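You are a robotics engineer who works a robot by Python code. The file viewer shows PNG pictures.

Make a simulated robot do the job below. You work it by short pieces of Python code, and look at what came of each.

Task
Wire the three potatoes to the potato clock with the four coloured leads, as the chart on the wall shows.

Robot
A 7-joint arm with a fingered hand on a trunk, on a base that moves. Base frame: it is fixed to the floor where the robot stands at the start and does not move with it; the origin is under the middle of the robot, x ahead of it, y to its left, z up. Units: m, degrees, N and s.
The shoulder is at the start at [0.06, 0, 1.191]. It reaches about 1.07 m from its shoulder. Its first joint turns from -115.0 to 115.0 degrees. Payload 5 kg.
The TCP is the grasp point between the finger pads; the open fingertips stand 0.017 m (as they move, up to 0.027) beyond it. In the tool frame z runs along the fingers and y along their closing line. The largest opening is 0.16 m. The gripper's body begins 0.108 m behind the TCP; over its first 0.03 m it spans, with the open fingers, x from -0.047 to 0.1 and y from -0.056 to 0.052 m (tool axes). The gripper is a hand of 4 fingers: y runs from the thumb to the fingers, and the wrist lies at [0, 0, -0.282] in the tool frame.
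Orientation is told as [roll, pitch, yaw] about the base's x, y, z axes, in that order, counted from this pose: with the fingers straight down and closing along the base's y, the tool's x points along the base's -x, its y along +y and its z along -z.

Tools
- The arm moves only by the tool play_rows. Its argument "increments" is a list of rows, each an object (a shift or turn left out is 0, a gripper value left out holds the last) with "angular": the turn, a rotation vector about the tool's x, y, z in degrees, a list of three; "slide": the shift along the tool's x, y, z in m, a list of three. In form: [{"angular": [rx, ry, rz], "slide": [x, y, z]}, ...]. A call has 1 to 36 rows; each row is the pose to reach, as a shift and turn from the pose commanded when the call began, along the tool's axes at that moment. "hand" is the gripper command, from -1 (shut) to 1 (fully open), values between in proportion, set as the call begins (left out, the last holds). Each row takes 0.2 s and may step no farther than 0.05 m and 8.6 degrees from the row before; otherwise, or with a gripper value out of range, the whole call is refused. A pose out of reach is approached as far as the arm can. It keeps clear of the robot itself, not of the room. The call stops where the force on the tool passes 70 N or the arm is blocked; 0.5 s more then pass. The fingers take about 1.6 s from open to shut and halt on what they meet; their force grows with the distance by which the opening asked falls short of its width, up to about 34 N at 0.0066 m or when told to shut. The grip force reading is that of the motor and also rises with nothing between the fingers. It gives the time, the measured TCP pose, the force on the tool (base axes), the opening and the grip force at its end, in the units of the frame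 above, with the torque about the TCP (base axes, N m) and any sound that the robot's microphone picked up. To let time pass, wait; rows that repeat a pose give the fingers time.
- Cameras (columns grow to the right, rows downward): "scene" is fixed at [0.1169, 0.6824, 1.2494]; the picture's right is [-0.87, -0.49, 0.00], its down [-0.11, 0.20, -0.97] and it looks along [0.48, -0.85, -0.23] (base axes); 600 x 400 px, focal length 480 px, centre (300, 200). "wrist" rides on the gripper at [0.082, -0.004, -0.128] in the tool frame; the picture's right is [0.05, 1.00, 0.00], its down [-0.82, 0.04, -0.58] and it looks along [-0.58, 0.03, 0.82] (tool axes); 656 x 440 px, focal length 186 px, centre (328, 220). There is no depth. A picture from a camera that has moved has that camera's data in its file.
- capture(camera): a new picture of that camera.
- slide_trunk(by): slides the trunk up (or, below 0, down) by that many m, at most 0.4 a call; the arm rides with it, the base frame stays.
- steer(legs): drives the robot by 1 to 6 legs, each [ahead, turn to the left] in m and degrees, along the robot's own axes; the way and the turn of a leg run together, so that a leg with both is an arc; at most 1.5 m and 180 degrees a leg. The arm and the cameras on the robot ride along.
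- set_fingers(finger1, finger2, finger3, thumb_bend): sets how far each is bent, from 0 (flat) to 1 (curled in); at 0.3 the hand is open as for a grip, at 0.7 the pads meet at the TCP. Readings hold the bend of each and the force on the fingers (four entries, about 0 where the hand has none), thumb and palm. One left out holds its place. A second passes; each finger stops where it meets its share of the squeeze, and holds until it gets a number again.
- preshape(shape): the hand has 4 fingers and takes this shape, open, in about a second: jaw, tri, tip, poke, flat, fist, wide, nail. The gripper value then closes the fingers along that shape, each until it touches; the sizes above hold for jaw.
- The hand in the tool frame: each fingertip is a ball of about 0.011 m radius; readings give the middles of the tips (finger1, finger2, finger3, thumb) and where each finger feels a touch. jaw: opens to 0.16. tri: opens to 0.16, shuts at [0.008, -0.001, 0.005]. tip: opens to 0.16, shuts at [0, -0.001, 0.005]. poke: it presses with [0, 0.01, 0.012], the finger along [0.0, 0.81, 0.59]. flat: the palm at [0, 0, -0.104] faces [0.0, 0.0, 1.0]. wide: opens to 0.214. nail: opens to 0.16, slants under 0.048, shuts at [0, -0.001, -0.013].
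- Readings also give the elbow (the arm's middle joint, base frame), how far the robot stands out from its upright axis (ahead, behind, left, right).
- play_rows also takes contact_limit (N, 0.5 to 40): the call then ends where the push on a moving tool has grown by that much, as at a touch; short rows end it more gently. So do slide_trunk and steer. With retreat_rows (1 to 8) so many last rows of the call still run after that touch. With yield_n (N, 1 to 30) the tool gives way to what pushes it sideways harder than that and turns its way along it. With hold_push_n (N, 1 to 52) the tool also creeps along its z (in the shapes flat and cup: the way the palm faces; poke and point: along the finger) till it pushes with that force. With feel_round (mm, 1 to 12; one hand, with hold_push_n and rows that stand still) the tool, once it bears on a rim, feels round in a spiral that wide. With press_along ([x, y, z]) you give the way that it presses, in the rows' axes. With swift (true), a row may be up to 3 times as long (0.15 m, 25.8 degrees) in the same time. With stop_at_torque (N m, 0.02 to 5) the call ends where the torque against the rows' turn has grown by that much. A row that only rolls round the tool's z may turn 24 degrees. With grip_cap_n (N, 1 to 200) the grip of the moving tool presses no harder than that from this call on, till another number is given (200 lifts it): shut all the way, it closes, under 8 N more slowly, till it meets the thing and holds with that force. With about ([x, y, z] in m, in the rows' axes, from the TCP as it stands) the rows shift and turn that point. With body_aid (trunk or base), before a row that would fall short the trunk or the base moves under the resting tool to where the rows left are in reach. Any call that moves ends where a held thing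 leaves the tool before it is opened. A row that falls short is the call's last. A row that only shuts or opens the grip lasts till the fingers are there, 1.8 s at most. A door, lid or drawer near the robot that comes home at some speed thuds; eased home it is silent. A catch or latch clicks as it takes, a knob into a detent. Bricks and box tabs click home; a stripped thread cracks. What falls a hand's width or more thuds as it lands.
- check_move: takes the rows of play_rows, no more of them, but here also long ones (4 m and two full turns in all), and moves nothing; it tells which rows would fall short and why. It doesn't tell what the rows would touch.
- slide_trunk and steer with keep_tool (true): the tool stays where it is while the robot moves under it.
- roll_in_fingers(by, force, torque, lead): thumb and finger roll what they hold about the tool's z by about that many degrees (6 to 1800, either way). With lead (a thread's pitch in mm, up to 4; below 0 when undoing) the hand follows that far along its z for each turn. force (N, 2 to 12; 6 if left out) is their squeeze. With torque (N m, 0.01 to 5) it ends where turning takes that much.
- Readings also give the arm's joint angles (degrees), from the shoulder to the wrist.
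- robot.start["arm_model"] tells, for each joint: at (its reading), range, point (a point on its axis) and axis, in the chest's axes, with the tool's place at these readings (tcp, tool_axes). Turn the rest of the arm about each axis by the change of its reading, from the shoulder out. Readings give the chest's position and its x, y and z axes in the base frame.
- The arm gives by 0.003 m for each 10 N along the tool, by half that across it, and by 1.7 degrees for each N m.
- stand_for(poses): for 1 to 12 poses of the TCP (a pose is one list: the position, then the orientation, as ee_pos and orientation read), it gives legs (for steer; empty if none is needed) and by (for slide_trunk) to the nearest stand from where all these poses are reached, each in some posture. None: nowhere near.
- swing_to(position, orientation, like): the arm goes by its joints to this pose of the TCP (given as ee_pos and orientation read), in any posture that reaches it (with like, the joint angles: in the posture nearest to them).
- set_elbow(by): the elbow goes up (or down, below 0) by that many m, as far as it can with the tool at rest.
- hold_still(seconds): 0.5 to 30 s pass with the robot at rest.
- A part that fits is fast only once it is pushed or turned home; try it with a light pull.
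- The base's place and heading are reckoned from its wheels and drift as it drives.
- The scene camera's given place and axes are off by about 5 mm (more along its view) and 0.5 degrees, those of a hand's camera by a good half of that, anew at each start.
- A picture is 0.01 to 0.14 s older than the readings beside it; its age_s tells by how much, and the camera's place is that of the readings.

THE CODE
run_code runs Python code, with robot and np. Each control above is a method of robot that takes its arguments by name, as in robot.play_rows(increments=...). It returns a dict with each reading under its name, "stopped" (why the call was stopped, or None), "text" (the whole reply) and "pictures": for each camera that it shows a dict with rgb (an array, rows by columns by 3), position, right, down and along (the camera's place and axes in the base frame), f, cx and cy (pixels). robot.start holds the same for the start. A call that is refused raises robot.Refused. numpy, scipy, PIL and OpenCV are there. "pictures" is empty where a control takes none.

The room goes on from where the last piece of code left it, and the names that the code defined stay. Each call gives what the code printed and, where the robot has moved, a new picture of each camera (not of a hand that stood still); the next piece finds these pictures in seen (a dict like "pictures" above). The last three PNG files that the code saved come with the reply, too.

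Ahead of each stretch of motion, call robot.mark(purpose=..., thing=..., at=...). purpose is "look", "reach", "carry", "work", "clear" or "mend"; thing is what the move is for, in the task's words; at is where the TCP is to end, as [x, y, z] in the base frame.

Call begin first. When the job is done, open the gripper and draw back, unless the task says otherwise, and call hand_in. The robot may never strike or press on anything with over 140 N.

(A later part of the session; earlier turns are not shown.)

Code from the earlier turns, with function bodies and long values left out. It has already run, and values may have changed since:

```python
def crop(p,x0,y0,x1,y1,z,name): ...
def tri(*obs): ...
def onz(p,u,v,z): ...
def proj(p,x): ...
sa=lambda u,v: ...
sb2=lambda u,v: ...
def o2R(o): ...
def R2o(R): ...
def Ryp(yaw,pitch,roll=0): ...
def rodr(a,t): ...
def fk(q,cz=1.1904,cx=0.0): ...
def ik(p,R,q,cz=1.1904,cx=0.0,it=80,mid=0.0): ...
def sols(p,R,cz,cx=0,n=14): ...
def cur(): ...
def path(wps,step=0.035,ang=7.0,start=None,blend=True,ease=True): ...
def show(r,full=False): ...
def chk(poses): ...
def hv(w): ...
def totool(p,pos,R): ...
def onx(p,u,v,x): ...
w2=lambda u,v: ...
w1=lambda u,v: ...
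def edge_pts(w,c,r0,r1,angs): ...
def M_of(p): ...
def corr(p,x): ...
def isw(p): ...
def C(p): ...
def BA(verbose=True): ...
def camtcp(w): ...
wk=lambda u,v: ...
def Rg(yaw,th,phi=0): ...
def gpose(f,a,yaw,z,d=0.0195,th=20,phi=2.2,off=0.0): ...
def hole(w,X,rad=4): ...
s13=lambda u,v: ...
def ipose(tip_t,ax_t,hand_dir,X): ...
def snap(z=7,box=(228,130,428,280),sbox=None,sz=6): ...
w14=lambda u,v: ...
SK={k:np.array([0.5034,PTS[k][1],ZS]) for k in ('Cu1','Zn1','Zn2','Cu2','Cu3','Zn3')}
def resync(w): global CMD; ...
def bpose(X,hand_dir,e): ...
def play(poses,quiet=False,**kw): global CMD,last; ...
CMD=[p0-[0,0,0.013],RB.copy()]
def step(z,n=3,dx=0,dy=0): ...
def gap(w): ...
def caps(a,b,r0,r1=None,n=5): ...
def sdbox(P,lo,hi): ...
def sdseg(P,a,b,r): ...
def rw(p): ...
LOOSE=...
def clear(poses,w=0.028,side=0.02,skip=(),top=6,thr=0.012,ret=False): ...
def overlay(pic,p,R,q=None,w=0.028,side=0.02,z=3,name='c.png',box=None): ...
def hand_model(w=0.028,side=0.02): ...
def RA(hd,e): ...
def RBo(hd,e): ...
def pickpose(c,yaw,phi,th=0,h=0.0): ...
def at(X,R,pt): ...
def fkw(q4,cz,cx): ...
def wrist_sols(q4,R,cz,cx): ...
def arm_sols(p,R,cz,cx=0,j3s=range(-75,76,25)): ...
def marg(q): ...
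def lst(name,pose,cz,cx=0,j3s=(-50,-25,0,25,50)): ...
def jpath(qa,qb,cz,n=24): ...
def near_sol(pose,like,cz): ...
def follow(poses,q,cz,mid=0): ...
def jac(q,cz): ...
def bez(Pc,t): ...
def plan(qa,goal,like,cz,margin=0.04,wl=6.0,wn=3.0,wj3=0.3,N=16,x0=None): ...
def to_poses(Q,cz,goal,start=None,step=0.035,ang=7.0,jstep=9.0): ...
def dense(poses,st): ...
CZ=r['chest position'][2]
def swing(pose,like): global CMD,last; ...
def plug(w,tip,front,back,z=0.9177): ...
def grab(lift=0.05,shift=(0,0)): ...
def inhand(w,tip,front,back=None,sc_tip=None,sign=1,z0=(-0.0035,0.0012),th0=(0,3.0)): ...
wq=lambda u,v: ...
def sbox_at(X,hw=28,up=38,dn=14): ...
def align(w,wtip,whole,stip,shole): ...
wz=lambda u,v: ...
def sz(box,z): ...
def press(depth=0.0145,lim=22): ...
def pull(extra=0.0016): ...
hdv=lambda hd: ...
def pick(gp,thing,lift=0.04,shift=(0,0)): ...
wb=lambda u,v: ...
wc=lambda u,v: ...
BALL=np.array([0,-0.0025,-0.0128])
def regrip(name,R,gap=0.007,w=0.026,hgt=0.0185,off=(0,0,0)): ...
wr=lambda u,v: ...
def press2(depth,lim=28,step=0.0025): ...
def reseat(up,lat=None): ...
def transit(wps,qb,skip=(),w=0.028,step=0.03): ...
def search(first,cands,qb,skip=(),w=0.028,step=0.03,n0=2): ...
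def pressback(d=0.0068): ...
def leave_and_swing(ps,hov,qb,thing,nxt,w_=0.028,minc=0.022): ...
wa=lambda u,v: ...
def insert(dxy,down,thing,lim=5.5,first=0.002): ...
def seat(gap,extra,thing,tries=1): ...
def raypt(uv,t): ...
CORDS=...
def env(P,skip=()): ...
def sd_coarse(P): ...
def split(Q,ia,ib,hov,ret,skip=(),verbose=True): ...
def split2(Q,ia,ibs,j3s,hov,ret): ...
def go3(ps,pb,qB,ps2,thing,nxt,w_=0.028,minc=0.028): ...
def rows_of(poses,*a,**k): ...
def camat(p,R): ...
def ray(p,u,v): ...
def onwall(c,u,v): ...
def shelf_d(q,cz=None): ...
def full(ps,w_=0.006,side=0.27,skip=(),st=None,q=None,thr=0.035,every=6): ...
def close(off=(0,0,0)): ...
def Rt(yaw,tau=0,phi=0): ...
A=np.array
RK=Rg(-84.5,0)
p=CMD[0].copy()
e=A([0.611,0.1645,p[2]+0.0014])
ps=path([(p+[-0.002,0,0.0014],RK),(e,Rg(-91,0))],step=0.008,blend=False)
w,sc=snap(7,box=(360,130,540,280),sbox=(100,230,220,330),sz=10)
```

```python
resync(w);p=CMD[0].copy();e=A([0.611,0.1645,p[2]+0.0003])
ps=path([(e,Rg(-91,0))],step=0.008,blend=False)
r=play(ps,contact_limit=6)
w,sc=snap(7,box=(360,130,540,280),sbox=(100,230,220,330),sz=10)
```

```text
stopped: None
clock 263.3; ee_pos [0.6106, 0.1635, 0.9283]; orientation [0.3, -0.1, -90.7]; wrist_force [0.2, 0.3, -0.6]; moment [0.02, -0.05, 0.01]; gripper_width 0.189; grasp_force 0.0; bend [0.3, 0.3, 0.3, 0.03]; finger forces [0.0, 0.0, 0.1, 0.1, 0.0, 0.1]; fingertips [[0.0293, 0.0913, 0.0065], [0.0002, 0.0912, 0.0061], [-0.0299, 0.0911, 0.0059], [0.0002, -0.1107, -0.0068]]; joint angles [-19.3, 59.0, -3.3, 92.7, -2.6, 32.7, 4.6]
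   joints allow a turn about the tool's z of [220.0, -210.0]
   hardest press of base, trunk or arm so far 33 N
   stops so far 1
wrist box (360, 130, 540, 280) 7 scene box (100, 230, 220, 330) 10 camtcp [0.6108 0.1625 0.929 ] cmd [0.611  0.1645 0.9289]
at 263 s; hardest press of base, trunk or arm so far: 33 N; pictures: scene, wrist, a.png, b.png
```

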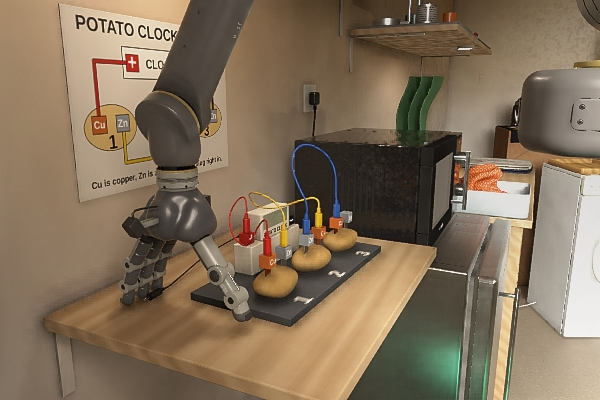

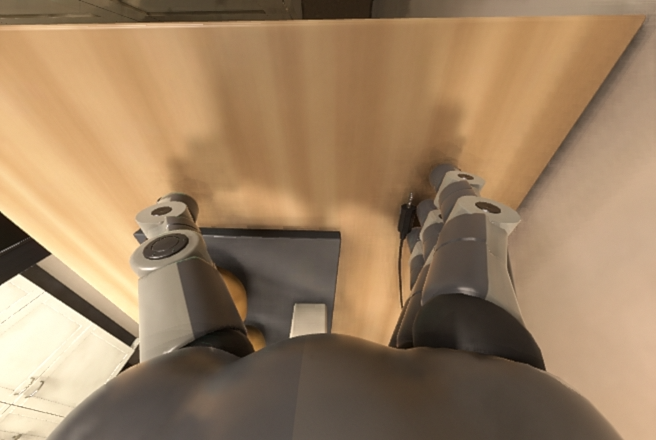

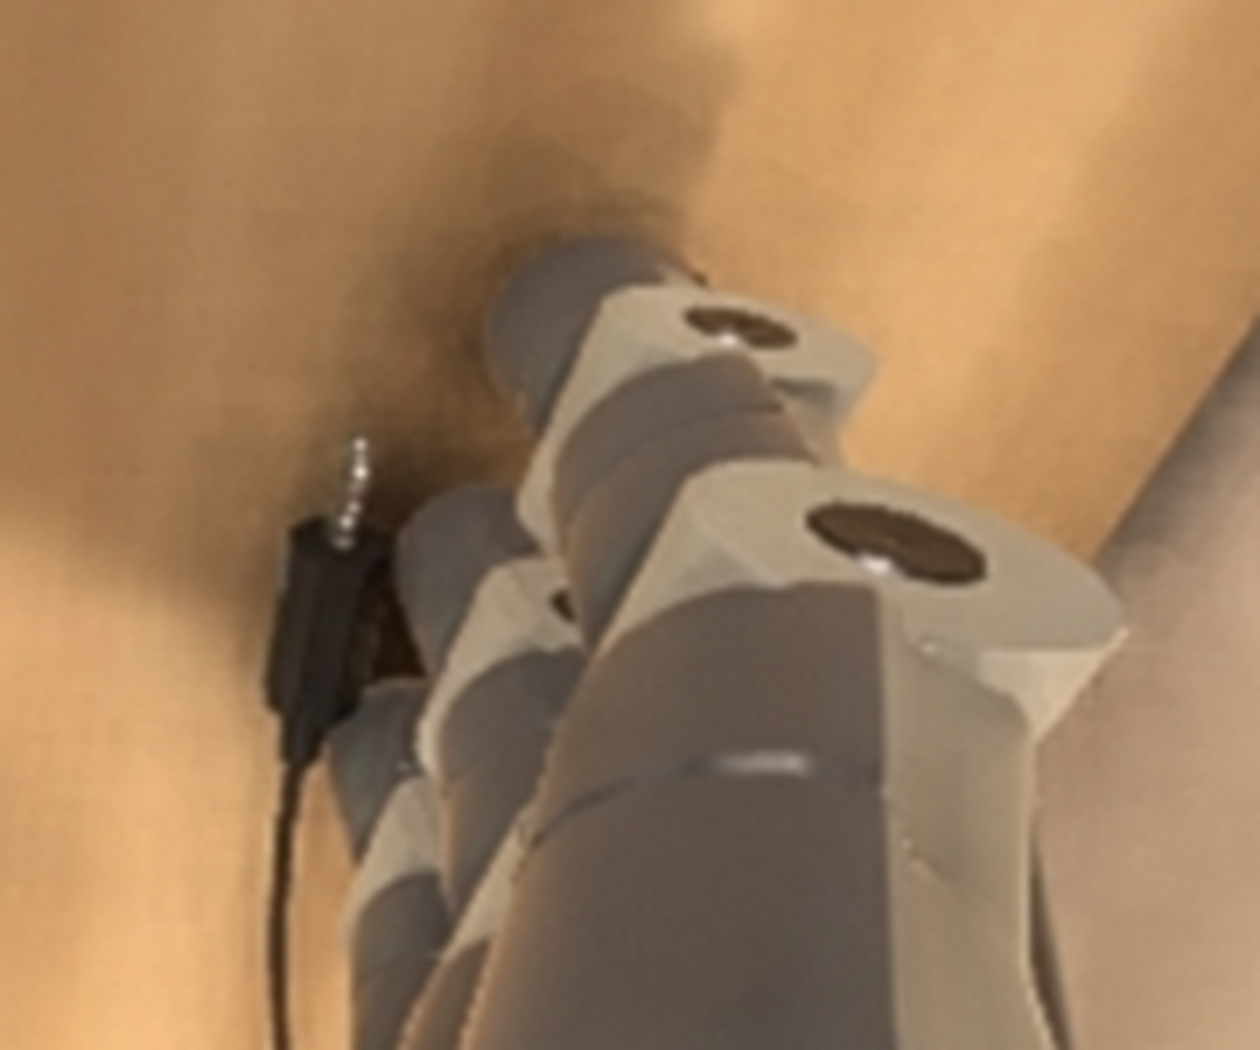

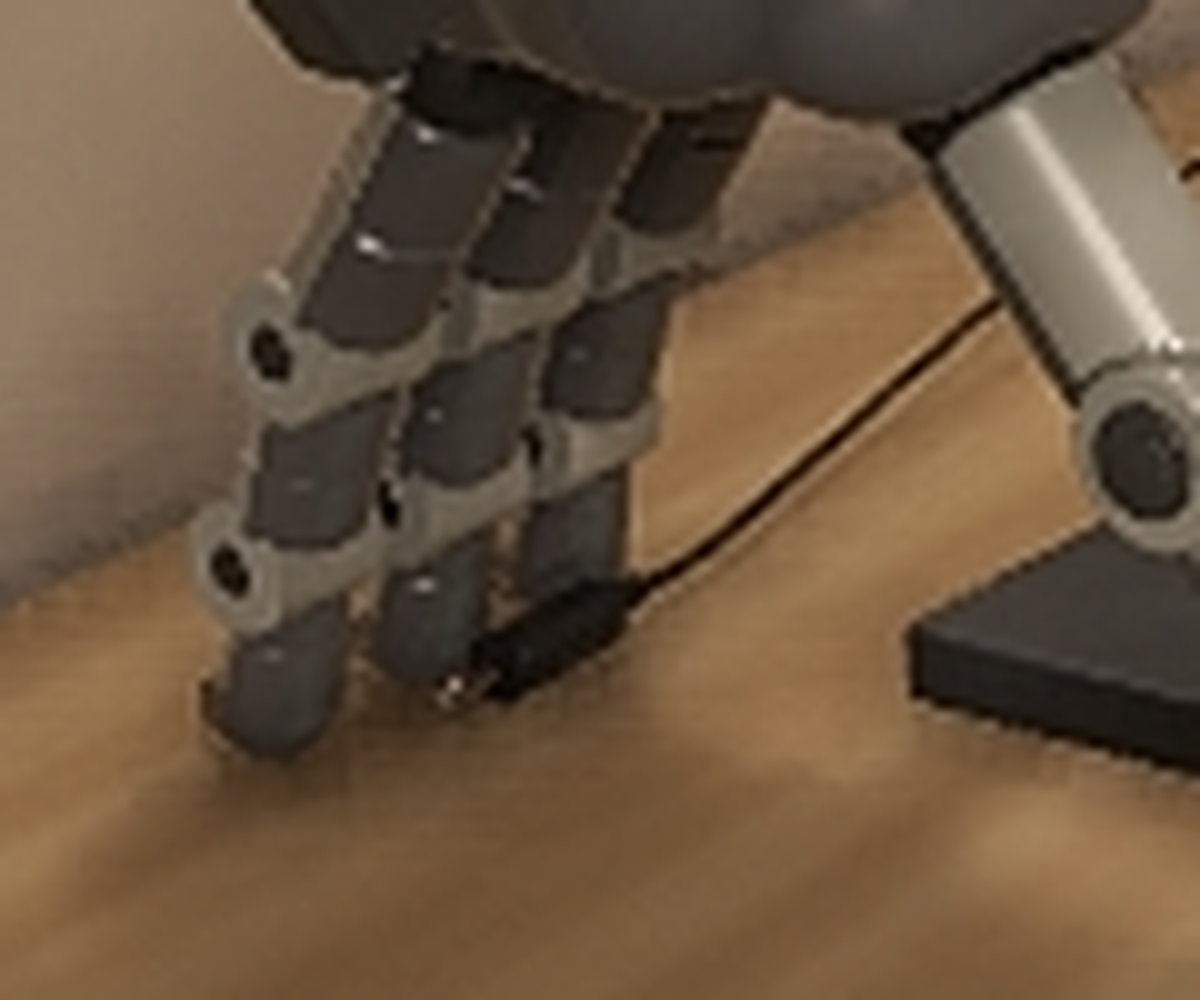

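```python
w7=sz((360,130),7)
t_,f_,b_,a_,yaw=plug(w,w7(362,437),w7(342,540),w7(310,705))
LOOSE['blkL']=(t_,b_-a_*0.01)
CORDS['red']=np.array([[0.503,0.0895,1.04],[0.512,0.086,1.055],[0.55,0.07,1.02],[0.59,0.045,0.985],[0.62,0.045,0.99],[0.635,0.04,1.03],[0.615,0.025,1.062],[0.5984,0.0113,1.06],[0.5984,0.0113,1.04]])
CORDS['blk']=np.array([b_,[0.70,0.09,0.913],[0.74,0.0,0.913],[0.765,-0.1,0.913],[0.766,-0.175,0.917]])
for y_ in(80,86,92):
  for phi in(3,5.5):
    gp=pickpose(f_-a_*0.0165,y_,phi);print(y_,phi,end=': ');clear(gp,skip=('blkL','table','blk'),thr=0.03,top=7)
gp=pickpose(f_-a_*0.0165,90,5.5);hov=(gp[0]+[0,0,0.045],gp[1])
p1=(CMD[0]+[0.004,0,0.024],CMD[1].copy())
ps=path([(A([0.625,0.205,0.98]),Rg(-50,0)),(A([0.655,0.215,0.985]),Rg(10,0)),(A([0.678,0.18,0.975]),Rg(62,0,3)),hov],start=p1,step=0.03,ang=8.2)
full(ps,w_=0.028,side=0.02,st=p1);clear(ps[:12],w=0.1,side=0.2,thr=0.03)
```

```text
tip [0.6832 0.1753 0.9177] front [0.685  0.1611 0.9177] back [0.6883 0.1349 0.9177] pin 0.0143 body 0.0264 yawA -82.8
80 3: f1/board -1mm@0  f2/board 14mm@0  f2tip/board 18mm@0  thumb/wall 19mm@0  cam/red 29mm@0
80 5.5: f1/board 4mm@0  f2/board 15mm@0  thumb/wall 17mm@0  f2tip/board 20mm@0  wrist/wall 23mm@0
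86 3: f1/board -3mm@0  f2/board 10mm@0  f2tip/board 14mm@0  thumb/wall 18mm@0  f1/pot1 29mm@0
86 5.5: f1/board 3mm@0  f2/board 12mm@0  thumb/wall 16mm@0  f2tip/board 16mm@0  wrist/wall 22mm@0  f1/pot1 29mm@0
92 3: f1/board -3mm@0  f2/board 8mm@0  f2tip/board 11mm@0  thumb/wall 18mm@0  f1/pot1 25mm@0  f3/board 30mm@0
92 5.5: f1/board 3mm@0  f2/board 10mm@0  f2tip/board 13mm@0  thumb/wall 16mm@0  wrist/wall 22mm@0  f1/pot1 25mm@0
thumb/wall 16mm@23  wrist/wall 22mm@23  f3/wall 33mm@3  f1/pot1 35mm@23
24 rows; ok True shelf mm [74, 69, 64, 61, 60, 59, 60, 61, 65, 68, 73, 82, 93] min 59
   [-19,56,-3,93,-4,36,2] [-17,55,3,90,-15,40,-19] [-13,57,9,87,-24,44,-44] [-9,59,16,83,-33,48,-70] [-4,62,22,80,-40,51,-100] [2,65,27,76,-46,56,-132] [5,70,31,71,-53,63,-165] [5,70,31,71,-53,63,-165]
clear
at 263 s; hardest press of base, trunk or arm so far: 33 N; pictures: none, as the robot has not moved
```

```python
gp=pickpose(f_-a_*0.0165,89,5.5);hov=(gp[0]+[0,0,0.045],gp[1])
robot.mark(purpose='reach',thing='black lead, left plug',at=[float(v) for v in hov[0]])
r=play(path([(CMD[0]+[0.003,0,0.005],CMD[1]),p1],step=0.013,ease=False),quiet=True);print(r['stopped'])
ps=path([(A([0.625,0.205,0.98]),Rg(-50,0)),(A([0.655,0.215,0.985]),Rg(10,0)),(A([0.678,0.18,0.975]),Rg(62,0,3)),hov],step=0.03,ang=8.2)
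r=play(ps,hand=hv(0.028));print(r['text'].split('shape')[1][:10])
w,sc=snap()
```

```text
None
stopped: None
clock 269.0; ee_pos [0.6841, 0.1456, 0.9564]; orientation [5.7, -0.1, 89.3]; wrist_force [-0.1, -0.1, 0.2]; moment [0.03, 0.03, 0.05]; gripper_width 0.0282; grasp_force 0.1; bend [0.03, 0.68, 0.02, 0.53]; finger forces [0.1, 0.0, 0.1, 0.1, 0.0, 0.1]; fingertips [[0.0302, 0.1214, -0.012], [0.0003, 0.0239, -0.0118], [-0.031, 0.1239, -0.0147], [-0.0004, -0.0272, -0.0126]]; joint angles [5.3, 70.1, 30.8, 70.9, -52.2, 63.0, -164.7]
   joints allow a turn about the tool's z of [360.0, -10.0]
   hardest press of base, trunk or arm so far 33 N
   stops so far 1
: nail
ben
wrist box (228, 130, 428, 280) 7 scene box (90, 210, 230, 330) 6 camtcp [0.6861 0.145  0.9567] cmd [0.6852 0.1448 0.9565]
at 269 s; hardest press of base, trunk or arm so far: 33 N; pictures: scene, wrist, a.png, b.png
```

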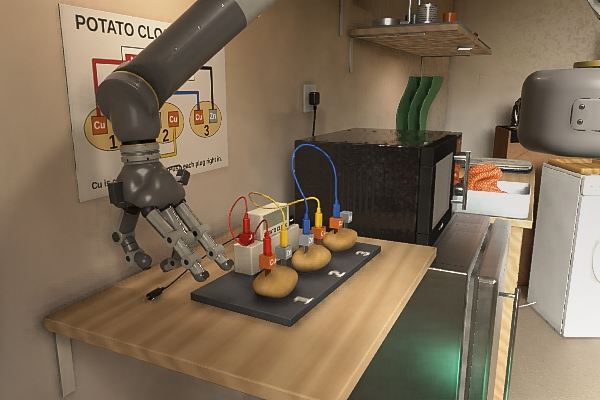

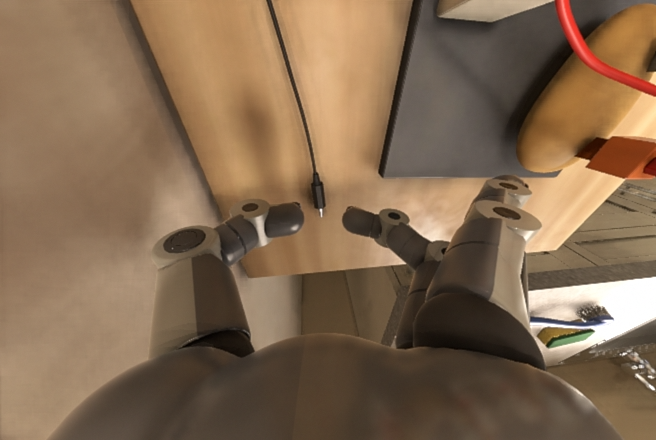

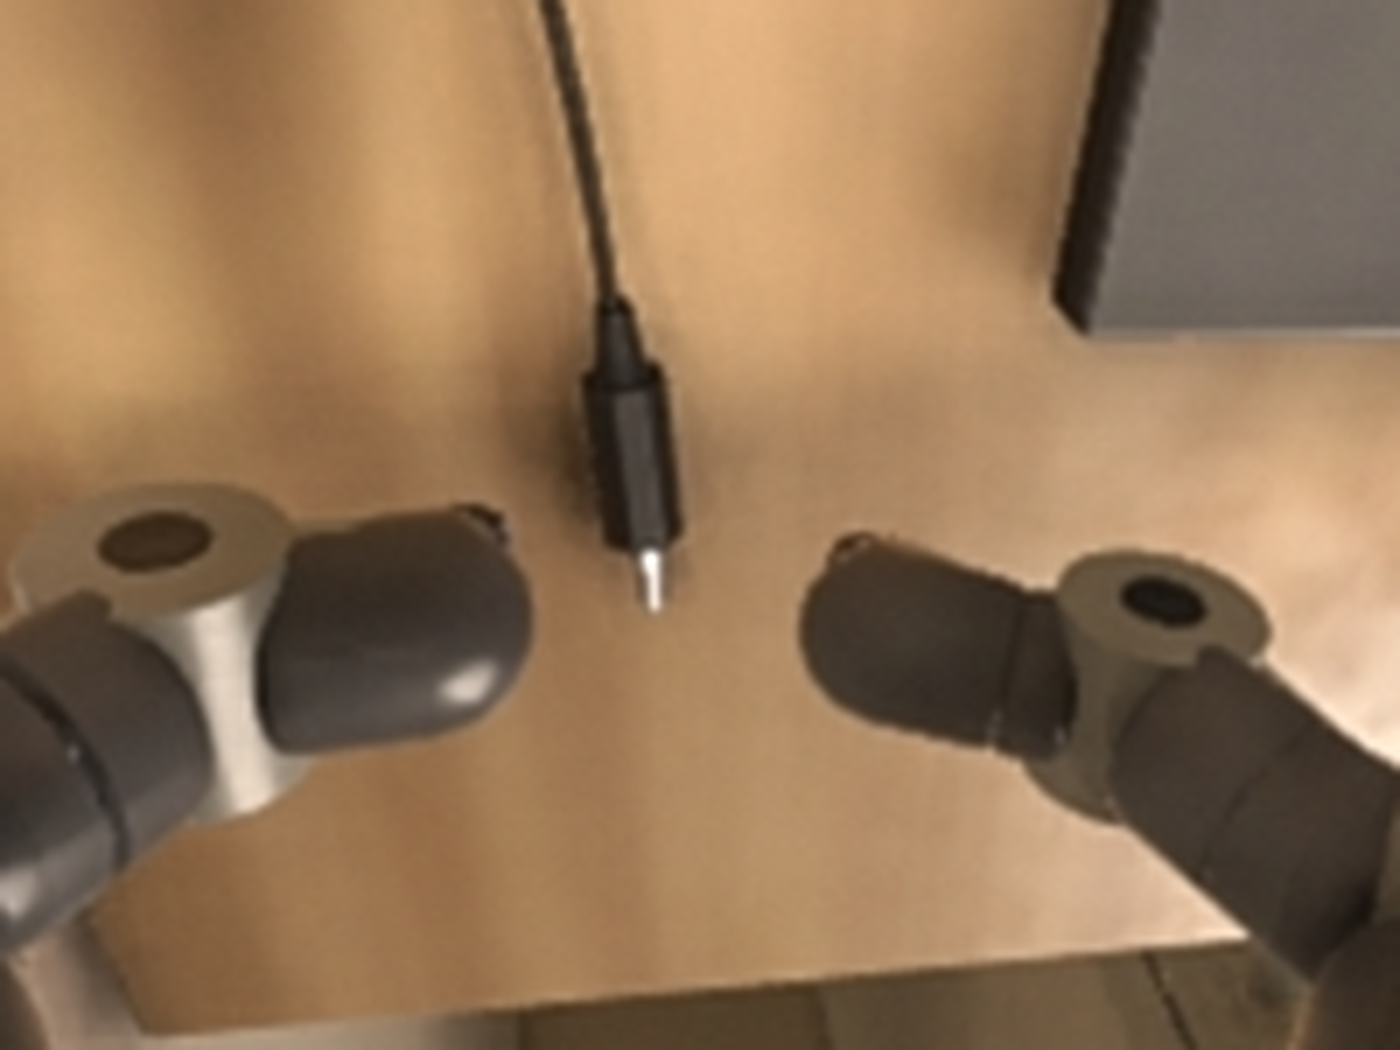

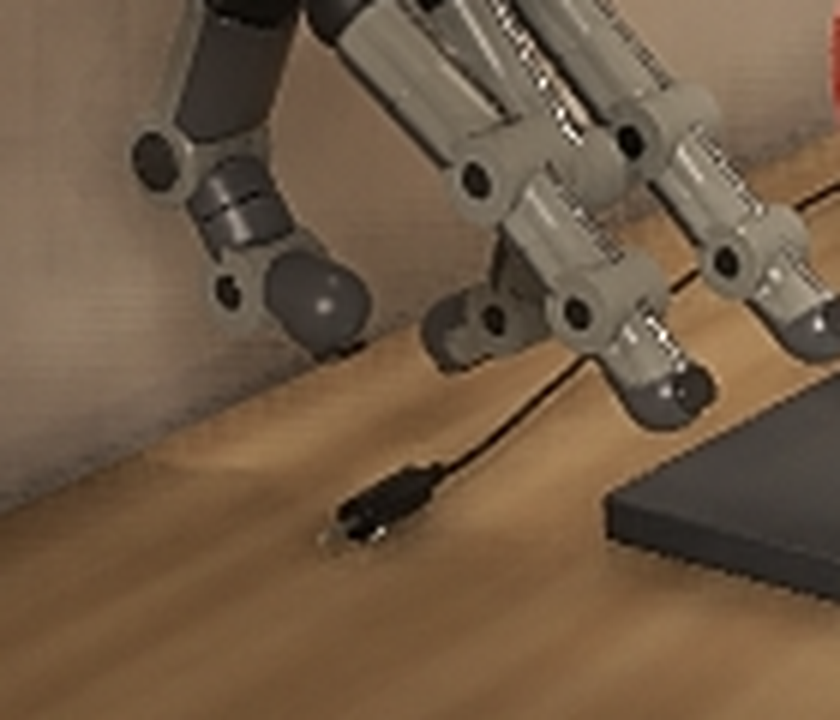

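```python
t_,f_,b_,a_,yaw=plug(w,wk(656,613),wk(644,533),wk(624,374))
gp=pickpose(f_-a_*0.0165,89,5.2);print(gp[0]);clear(gp,skip=('blkL','blk'),thr=0.02,top=9)
if np.linalg.norm(gp[0][:2]-CMD[0][:2])<0.006:
    r=pick(gp,'black lead, left plug',lift=0.05,shift=(0,-0.012))
    w,sc=snap(14,box=(278,165,378,255))
```

```text
tip [0.6844 0.1795 0.9177] front [0.6864 0.1649 0.9177] back [0.6895 0.1394 0.9177] pin 0.0147 body 0.0257 yawA -82.7
[0.6867 0.1486 0.9114]
thumbtip/table -0mm@0  f1/board 2mm@0  f2tip/table 4mm@0  thumb/table 5mm@0  f2/board 14mm@0  thumb/wall 14mm@0  f2/table 15mm@0  f1/table 15mm@0  f3/table 15mm@0
down stopped in row 3: the force on the tool changed by as much as was asked; the commanded pose now lies on the row's line, as far along as the tool got [0.6868, 0.1484, 0.9126] [-0.2, -1.1, 0.7]
stopped: None
clock 273.3; ee_pos [0.684, 0.1484, 0.913]; orientation [5.9, 0.2, 89.1]; wrist_force [-3.0, -0.6, 6.1]; moment [-0.11, 0.48, -0.01]; gripper_width 0.0052; grasp_force 8.6; bend [0.06, 0.74, 0.17, 0.59]; finger forces [4.1, 4.9, 0.1, 0.0, 4.9, 0.1]; fingertips [[0.0306, 0.1173, -0.009], [-0.0003, 0.0106, -0.0114], [-0.0304, 0.1082, -0.0025], [-0.0002, -0.0173, -0.0139]]; joint angles [3.4, 75.3, 29.5, 66.9, -52.7, 61.5, -164.0]
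   touch [[0.0301, 0.1174, -0.0007], [-0.0023, 0.0034, -0.0074], None, [0.0017, -0.0075, -0.0083]]
   joints allow a turn about the tool's z of [360.0, -10.0]
   hardest press of base, trunk or arm so far 33 N
   stops so far 1
stopped: None
clock 275.0; ee_pos [0.687, 0.1358, 0.9613]; orientation [5.1, 0.1, 89.2]; wrist_force [-0.5, -0.3, -0.6]; moment [-0.03, 0.01, -0.01]; gripper_width 0.0027; grasp_force 20.2; bend [0.16, 0.74, 0.25, 0.59]; finger forces [0.1, 16.1, 0.0, 0.1, 15.9, 0.0]; fingertips [[0.0303, 0.107, 0.0002], [-0.0001, 0.011, -0.0114], [-0.0303, 0.0986, 0.0035], [0.0002, -0.0152, -0.0137]]; joint angles [5.9, 69.2, 30.4, 72.0, -52.0, 62.2, -164.6]
   touch [None, [-0.0011, 0.0047, -0.0048], None, [0.0011, -0.007, -0.0056]]
   joints allow a turn about the tool's z of [360.0, -10.0]
   hardest press of base, trunk or arm so far 33 N
   stops so far 1
wrist box (278, 165, 378, 255) 14 scene box (93, 205, 233, 325) 6 camtcp [0.6867 0.1358 0.9608] cmd [0.684  0.1364 0.963 ]
at 275 s; hardest press of base, trunk or arm so far: 33 N; pictures: scene, wrist, a.png, b.png
```

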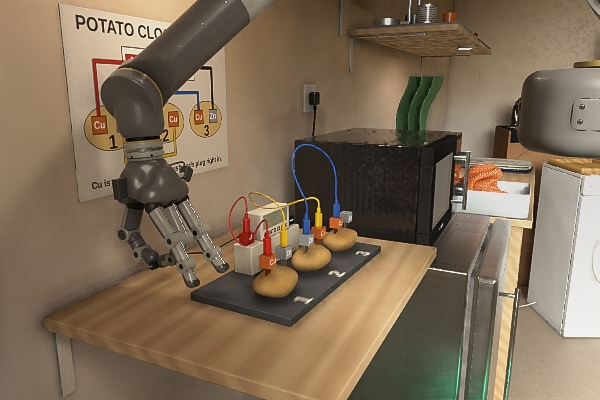

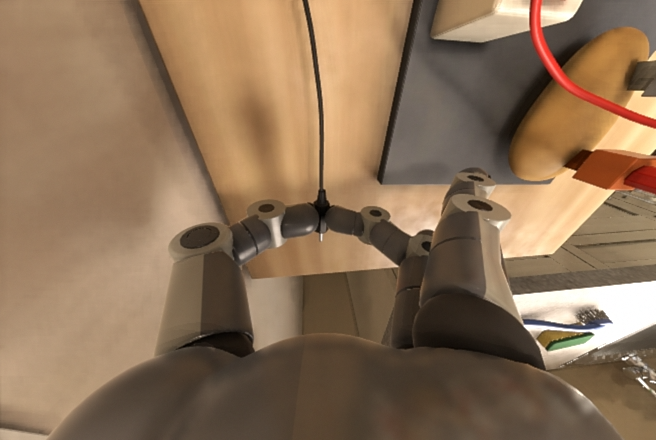

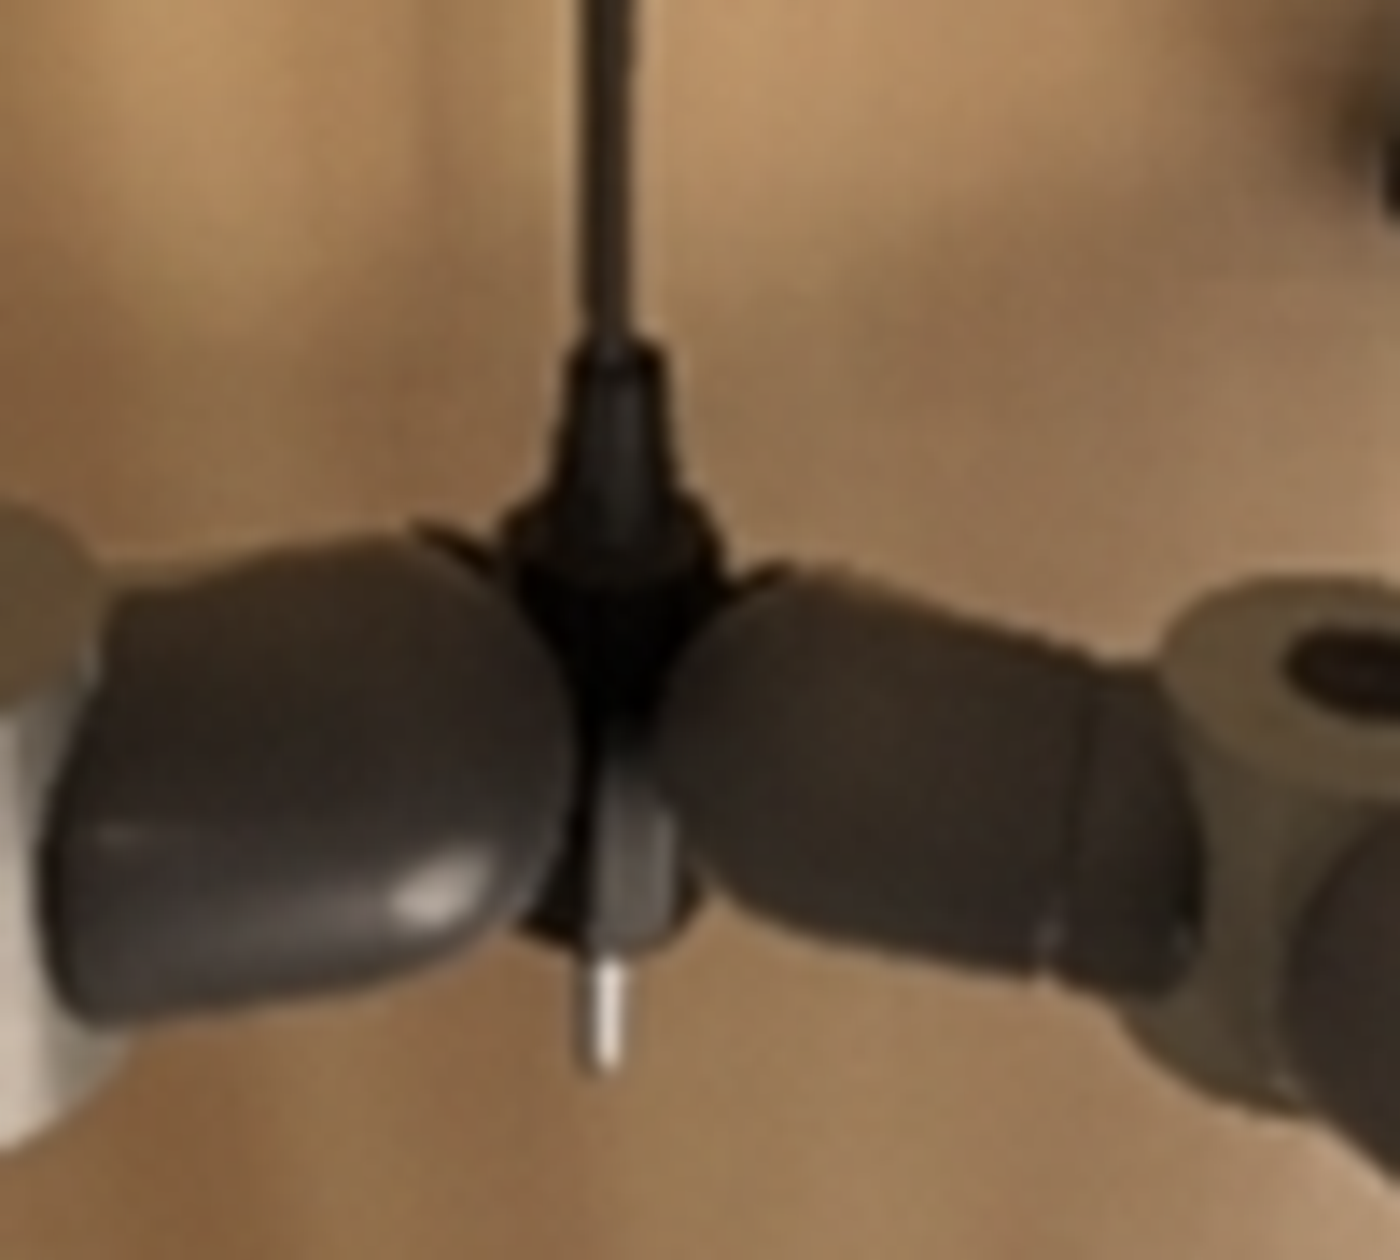

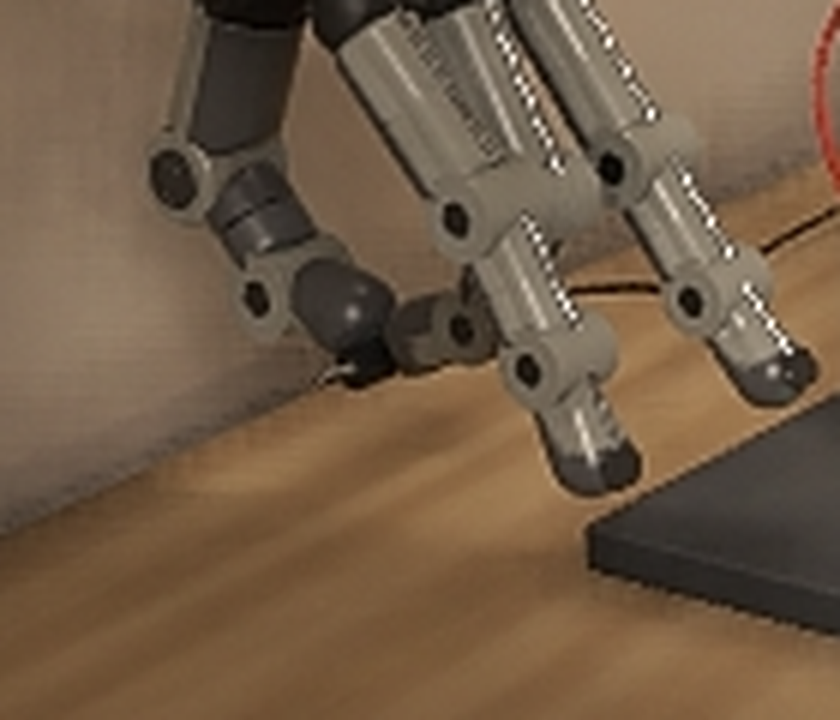

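```python
TIP,ax=inhand(w,wb(605,1078),wb(610,895),wb(612,585),sign=-1,z0=(-0.004,0.001))
LOOSE.pop('blkL',None);CORDS.pop('blk',None)
for hd in(270,280,290,300):
    for e in(28,33,38):
        P=at(SK['minus']+[0,0,0.0175],RBo(hd,e),BALL)
        a=clear(P,w=0.008,side=0.27,ret=True);b=clear(P,w=0.02,ret=True)
        print(hd,e,' '.join(f'{k[0]}/{k[1]} {v[0]*1000:.0f}' for k,v in a[:5]),'| open',' '.join(f'{k[0]}/{k[1]} {v[0]*1000:.0f}' for k,v in b[:3]))
for hd in(212,217,222,228):
    print(hd,end=' ');clear(at(SK['Zn3']-[0,0,0.008],RBo(hd,3),TIP),w=0.026,thr=0.03,top=6);print('   e33',end=' ');clear(at(SK['Zn3']+[0,0,0.025],RBo(hd,33),BALL),w=0.026,thr=0.03,top=6)
```

```text
front [-0.0162 -0.0014 -0.004 ] tip [-0.0305 -0.0011 -0.004 ] theta -0.1 skew 0.9 res [ 0.1 -0.3 -0.2  0.5  0.3 -0.2 -0.  -0.   0.3]
270 28 wrist/mw -15 thumbtip/cminus 6 f2tip/cminus 7 f2tip/clock 10 thumbtip/clock 10 | open wrist/mw -15 thumbtip/cminus 8 thumbtip/clock 10
270 33 wrist/mw 6 thumbtip/cminus 6 f2tip/cminus 7 f2tip/clock 10 thumbtip/clock 10 | open wrist/mw 6 thumbtip/cminus 8 thumb/pCu3 10
270 38 thumbtip/cminus 6 f2tip/cminus 7 thumbtip/clock 10 f2tip/clock 10 thumb/pCu3 13 | open thumbtip/cminus 9 thumb/pCu3 9 thumb/blue 9
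280 28 wrist/mw -14 thumbtip/cminus 6 f2tip/clock 7 f2tip/cminus 7 thumbtip/clock 12 | open wrist/mw -14 f2tip/clock 7 thumbtip/cminus 8
280 33 thumbtip/cminus 6 f2tip/clock 7 f2tip/cminus 7 wrist/mw 7 thumbtip/clock 12 | open f2tip/clock 7 wrist/mw 7 thumbtip/cminus 8
280 38 thumbtip/cminus 6 f2tip/clock 7 f2tip/cminus 7 thumbtip/clock 12 f2/clock 19 | open f2tip/clock 7 thumbtip/cminus 8 f2tip/cminus 10
290 28 wrist/mw -6 f2tip/clock 4 thumbtip/cminus 6 f2tip/cminus 7 thumbtip/clock 15 | open wrist/mw -6 f2tip/clock 3 thumbtip/cminus 8
290 33 f2tip/clock 4 thumbtip/cminus 6 f2tip/cminus 7 wrist/mw 14 f2/clock 15 | open f2tip/clock 3 thumbtip/cminus 8 f2tip/cminus 9
290 38 f2tip/clock 4 thumbtip/cminus 6 f2tip/cminus 7 f2/clock 14 thumbtip/clock 15 | open f2tip/clock 3 thumbtip/cminus 8 f2tip/cminus 9
300 28 f2tip/clock 1 thumbtip/cminus 6 f2tip/cminus 7 wrist/mw 9 f2/clock 11 | open f2tip/clock -1 thumbtip/cminus 7 f2tip/cminus 8
300 33 f2tip/clock 1 thumbtip/cminus 6 f2tip/cminus 7 f2/clock 10 thumbtip/clock 17 | open f2tip/clock -1 thumbtip/cminus 7 f2tip/cminus 8
300 38 f2tip/clock 2 thumbtip/cminus 6 f2tip/cminus 7 f2/clock 9 thumbtip/clock 17 | open f2tip/clock -1 thumbtip/cminus 7 f2tip/cminus 8
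212 thumbtip/cZn3 13mm@0  f2tip/cZn3 16mm@0  thumbtip/pCu3 18mm@0  thumbtip/cCu3 20mm@0  thumb/cCu3 22mm@0  thumb/pCu3 23mm@0
   e33 thumbtip/pCu3 12mm@0  thumb/pCu3 14mm@0  thumbtip/cZn3 15mm@0  thumb/blue 16mm@0  f2tip/cZn3 16mm@0  thumbtip/blue 18mm@0
217 thumbtip/cZn3 14mm@0  f2tip/cZn3 15mm@0  thumbtip/pCu3 20mm@0  thumbtip/cCu3 21mm@0  thumb/cCu3 25mm@0  thumb/pCu3 27mm@0
   e33 thumbtip/pCu3 14mm@0  thumbtip/cZn3 15mm@0  f2tip/cZn3 16mm@0  thumb/pCu3 17mm@0  thumb/blue 20mm@0  thumbtip/cCu3 20mm@0
222 thumbtip/cZn3 14mm@0  f2tip/cZn3 15mm@0  thumbtip/pCu3 23mm@0  thumbtip/cCu3 23mm@0  wrist/mw 28mm@0  thumb/cCu3 28mm@0
   e33 thumbtip/cZn3 15mm@0  f2tip/cZn3 16mm@0  thumbtip/pCu3 16mm@0  thumbtip/cCu3 21mm@0  thumb/pCu3 21mm@0  thumbtip/blue 23mm@0
228 wrist/mw 4mm@0  thumbtip/cZn3 14mm@0  f2tip/cZn3 15mm@0  palm/mw 19mm@0  thumbtip/cCu3 25mm@0  thumbtip/pCu3 25mm@0
   e33 wrist/mw 11mm@0  thumbtip/cZn3 15mm@0  f2tip/cZn3 16mm@0  thumbtip/pCu3 19mm@0  thumbtip/cCu3 22mm@0  thumbtip/blue 25mm@0
at 275 s; hardest press of base, trunk or arm so far: 33 N; pictures: none, as the robot has not moved
```

```python
Z3=at(SK['Zn3']+[0,0,0.008],RBo(218,3),TIP)
wps=[(A([0.695,0.11,1.01]),Rt(68,3,3)),(A([0.71,0.02,1.035]),Rt(28,6)),(A([0.712,-0.11,1.04]),Rt(-8,6)),(A([0.665,-0.245,1.05]),Rt(-58,3)),(A([0.565,-0.275,1.07]),Rg(-105,22)),(A([0.485,-0.245,1.078]),Rg(-136,68)),(Z3[0]+[-0.006,-0.005,0.024],RBo(218,6)),Z3]
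ps=path(wps,step=0.033,ang=7.8);qe=full(ps,every=10)
print(fk(qe,CZ)[2].round(3))
M=at(SK['minus']+[0,0,0.0185+0.02],RBo(278,38),BALL)
Zr=at(SK['Zn3']+[0,0,0.025],RBo(218,38),BALL)
ps_=path([Zr,(Zr[0]+[0,0,0.02],Zr[1]),(A([0.565,-0.195,1.05]),RBo(255,42)),M],start=Z3);full(ps_,st=Z3,q=qe)
```

```text
f1/red 13mm@9  thumb/wall 23mm@1  wrist/wall 25mm@0  palm/mw 25mm@31  thumbtip/cZn3 27mm@36  thumbtip/pCu3 28mm@36  thumb/pCu3 28mm@36
37 rows; ok True shelf mm [84, 51, 40, 39, 43, 49, 56, 68, 95, 143, 238, 343, 441] min 38
   [6,68,30,73,-51,63,-163] [10,59,27,82,-46,53,-136] [12,54,22,86,-40,46,-114] [18,53,18,85,-33,45,-98] [22,53,13,84,-26,46,-84] [25,52,7,83,-20,49,-70] [32,51,6,84,-11,55,-61] [41,49,7,88,0,60,-54] [59,50,15,98,18,61,-64] [78,58,23,106,32,65,-79] [88,81,30,104,37,71,-96] [88,81,30,104,37,71,-96]
[[ 0.06   0.     1.27 ]
 [ 0.06   0.     1.37 ]
 [ 0.064 -0.114  1.389]
 [ 0.094 -0.386  1.398]
 [ 0.16  -0.411  1.286]
 [ 0.287 -0.379  1.053]
 [ 0.342 -0.336  1.049]]
f2tip/clock 10mm@15  thumb/blue 11mm@13  thumb/pCu3 14mm@7  thumbtip/clock 14mm@15  thumbtip/cZn3 16mm@4  thumbtip/blue 17mm@8  f2tip/cZn3 17mm@4
16 rows; ok True shelf mm [452, 423, 393, 363, 330, 297, 270, 246, 223, 202, 184, 171, 163] min 160
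   [87,79,29,105,38,69,-96] [82,68,27,112,47,56,-91] [75,58,25,117,55,43,-83] [66,54,20,110,40,51,-72] [58,56,17,98,23,63,-69] [51,61,17,86,9,75,-70] [45,68,19,74,-2,87,-75] [42,71,19,70,-6,92,-77]
at 275 s; hardest press of base, trunk or arm so far: 33 N; pictures: none, as the robot has not moved
```

```python
wps[0]=(A([0.697,0.125,1.005]),Rt(62,3,3));wps[1]=(A([0.713,0.04,1.035]),Rt(20,6));wps[2]=(A([0.712,-0.11,1.04]),Rt(-10,6));wps[5]=(A([0.487,-0.24,1.078]),Rg(-136,66))
ps=path(wps,step=0.036,ang=8.3);qe=full(ps,every=4)
c=clear(ps,w=0.006,side=0.27,ret=True)[0]
if len(ps)<=36 and c[1][0]>0.017:
    robot.mark(purpose='carry',thing='black lead, left plug to Zn3 (for the regrip)',at=[float(v) for v in Z3[0]])
    r=play(ps)
    sb=sbox_at(SK['Zn3'])
    w,sc=snap(14,box=(278,190,378,280),sbox=sb,sz=18)
```

```text
thumb/wall 22mm@1  wrist/wall 24mm@0  thumbtip/cZn3 27mm@35  thumbtip/pCu3 28mm@35  thumb/pCu3 28mm@35  thumbtip/blue 28mm@35  f1/red 29mm@10
36 rows; ok True shelf mm [85, 59, 42, 35, 41, 48, 56, 68, 95, 142, 238, 343, 443] min 35
   [6,68,30,72,-51,63,-163] [10,54,20,85,-38,45,-102] [25,52,8,83,-21,49,-71] [46,49,9,91,6,61,-54] [88,75,30,107,38,69,-94] [88,81,30,104,36,71,-96]
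stopped: None
clock 282.8; ee_pos [0.5103, -0.2071, 1.0331]; orientation [6.6, 87.8, -135.4]; wrist_force [0.3, 0.4, -0.3]; moment [0.01, -0.02, 0.01]; gripper_width 0.0025; grasp_force 20.2; bend [0.18, 0.74, 0.26, 0.86]; finger forces [0.0, 17.8, 0.0, 0.0, 18.5, 0.0]; fingertips [[0.03, 0.1026, 0.001], [-0.0001, 0.011, -0.0114], [-0.03, 0.0964, 0.0052], [0.0002, -0.0152, -0.0137]]; joint angles [88.6, 83.1, 30.7, 102.2, 34.9, 70.7, -95.6]
   touch [None, [0.0003, 0.0041, -0.0034], None, [0.0006, -0.0069, -0.0055]]
   joints allow a turn about the tool's z of [330.0, -110.0]
   hardest press of base, trunk or arm so far 33 N
   stops so far 1
wrist box (278, 190, 378, 280) 14 scene box (318, 173, 374, 225) 18 camtcp [ 0.511  -0.2059  1.0328] cmd [ 0.5085 -0.2059  1.0383]
at 283 s; hardest press of base, trunk or arm so far: 33 N; pictures: scene, wrist, a.png, b.png
```

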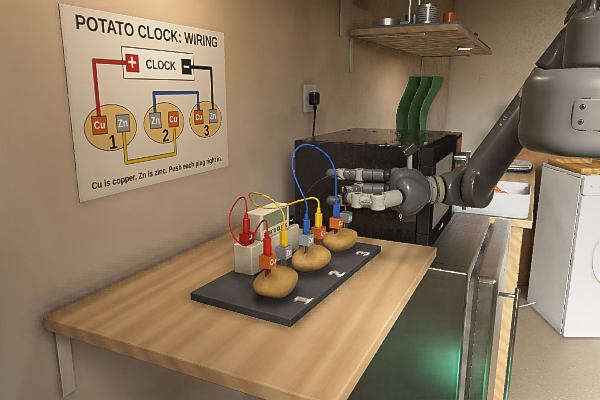

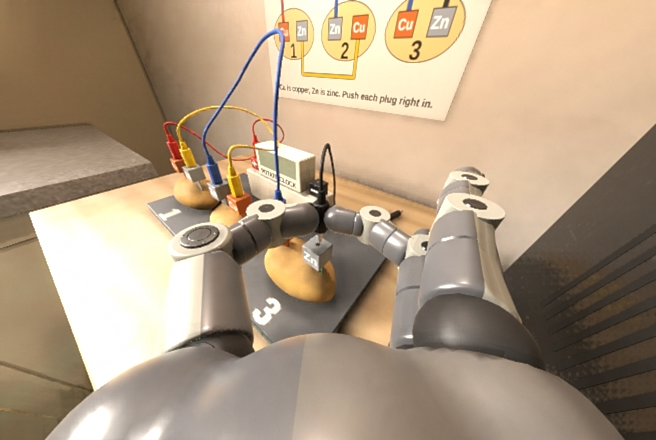

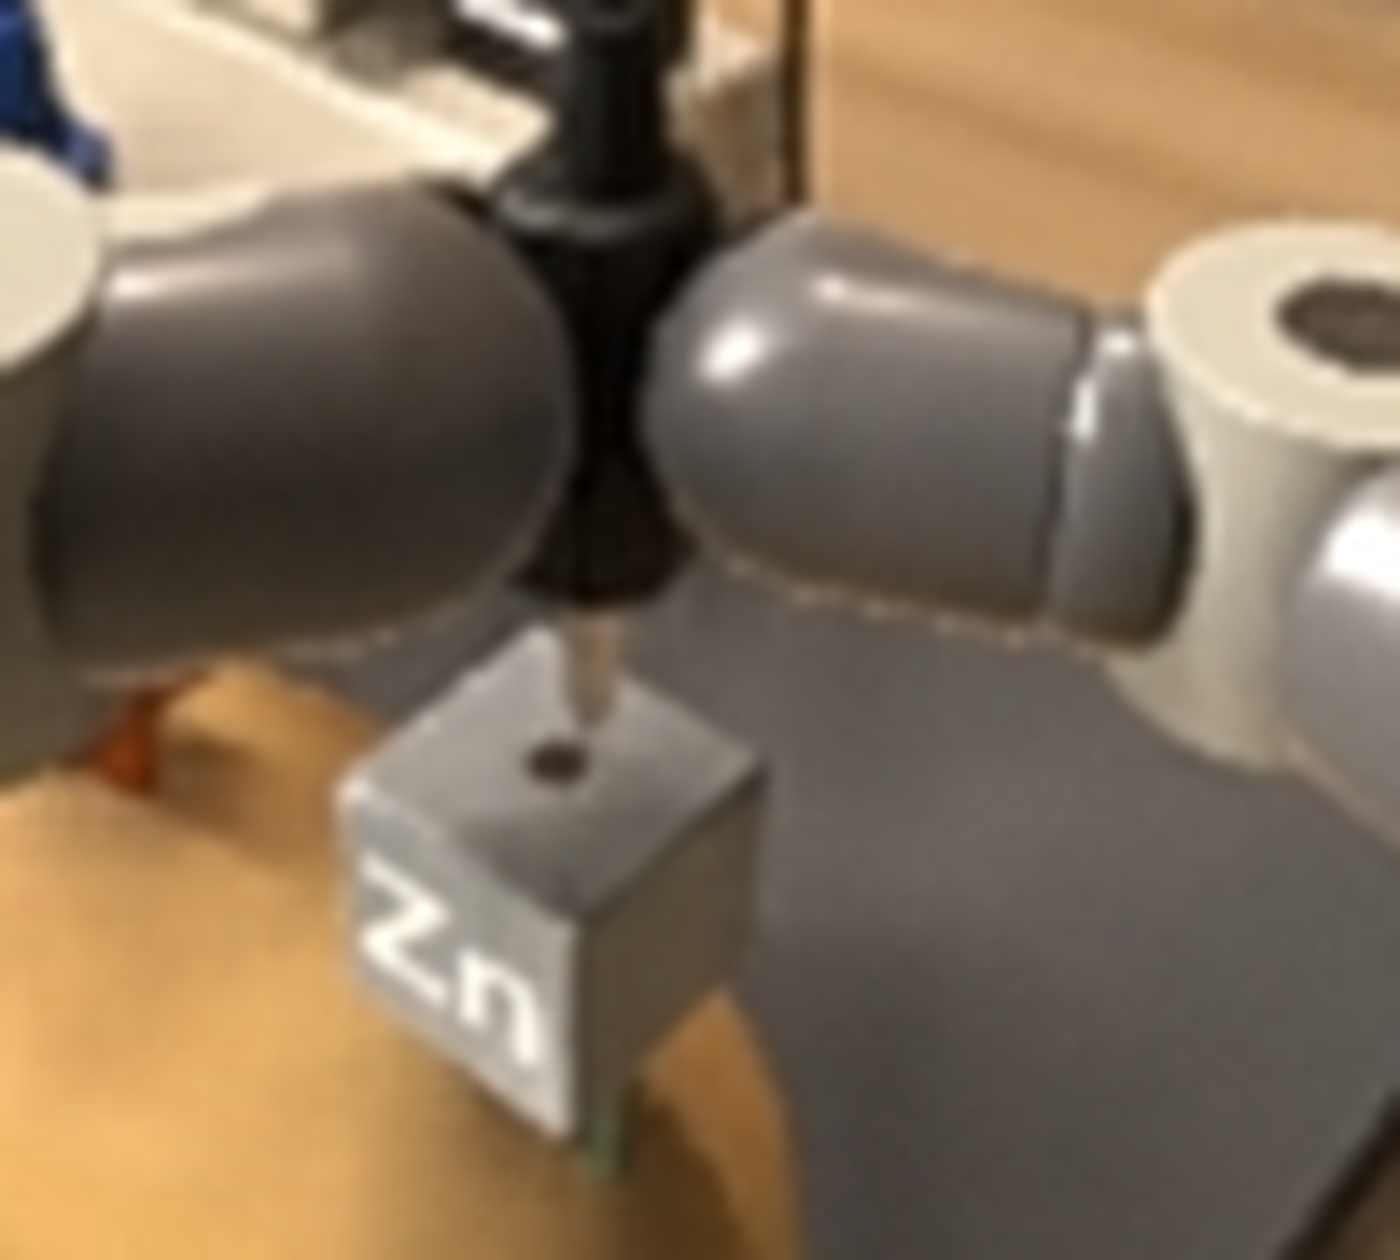

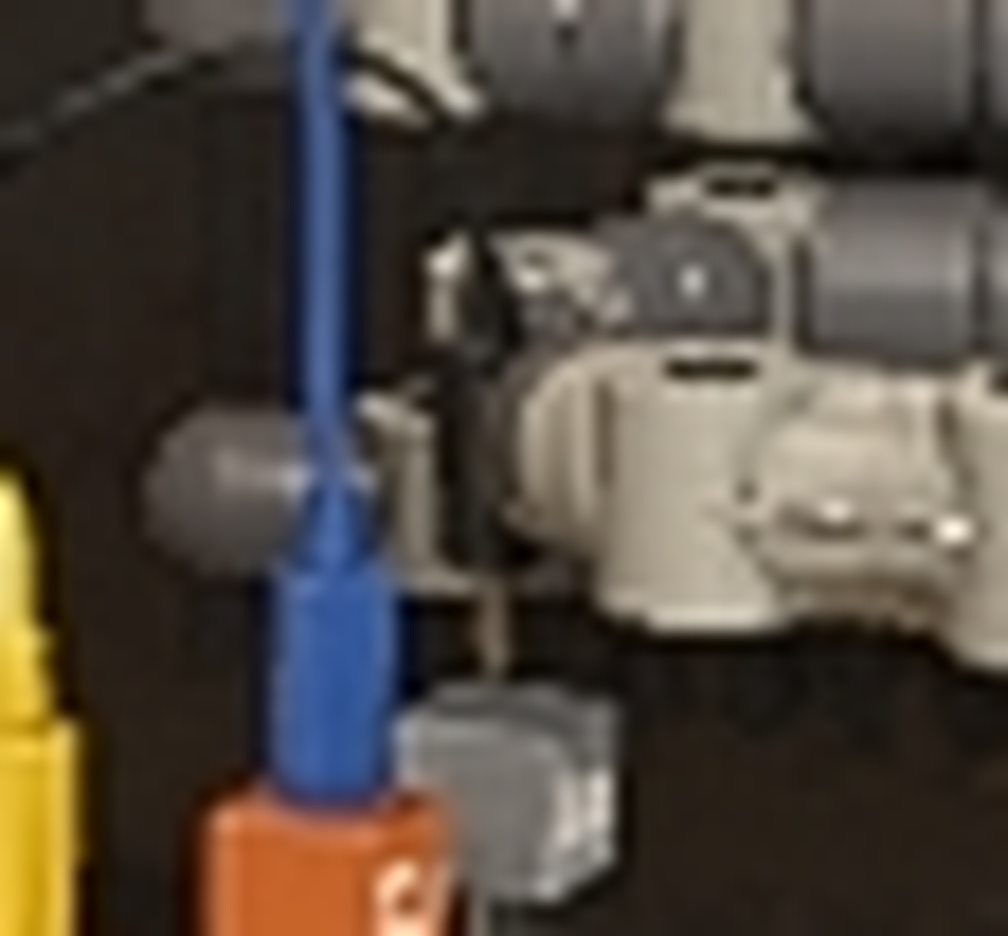

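```python
resync(w);ss=sz(sb,18)
d=align(w,wc(592,730),wc(558,763),ss(492,683),ss(508,705));print(w['tcp'][1].T@d*1000)
T_,a_=inhand(w,wc(592,730),wc(600,548),wc(603,238),sign=-1,z0=(-0.004,0.001))
Tw=w['tcp'][0]+w['tcp'][1]@T_;H=onz(C(w),*wc(558,763),1.0);d2=Tw-H;print('tip',Tw,'hole',H,d2*1000,'in tool',w['tcp'][1].T@d2*1000)
crop(w,340,170,450,250,12,'a.png');print('blkR tip',onz(C(w),401,212,0.9177))
```

```text
tip [ 0.5052 -0.2079  1.002 ] [0.0005, 0.0005] hole [ 0.5029 -0.207   1.    ] [0.0006, 0.0006] offset mm [ 2.3004 -0.8885  2.0042]
[2.0416 2.1269 1.1858]
front [-0.0165 -0.002  -0.004 ] tip [-0.0308 -0.0019 -0.0041] theta -0.1 skew 0.3 res [ 0.2 -0.3 -0.3  0.4  0.3 -0.1 -0.  -0.   0.1]
tip [ 0.5057 -0.2077  1.0022] hole [ 0.5036 -0.2067  1.    ] [ 2.0864 -1.0589  2.1962] in tool [2.2227 2.1302 0.905 ]
blkR tip [ 0.7426 -0.2196  0.9177]
at 283 s; hardest press of base, trunk or arm so far: 33 N; pictures: a.png
```

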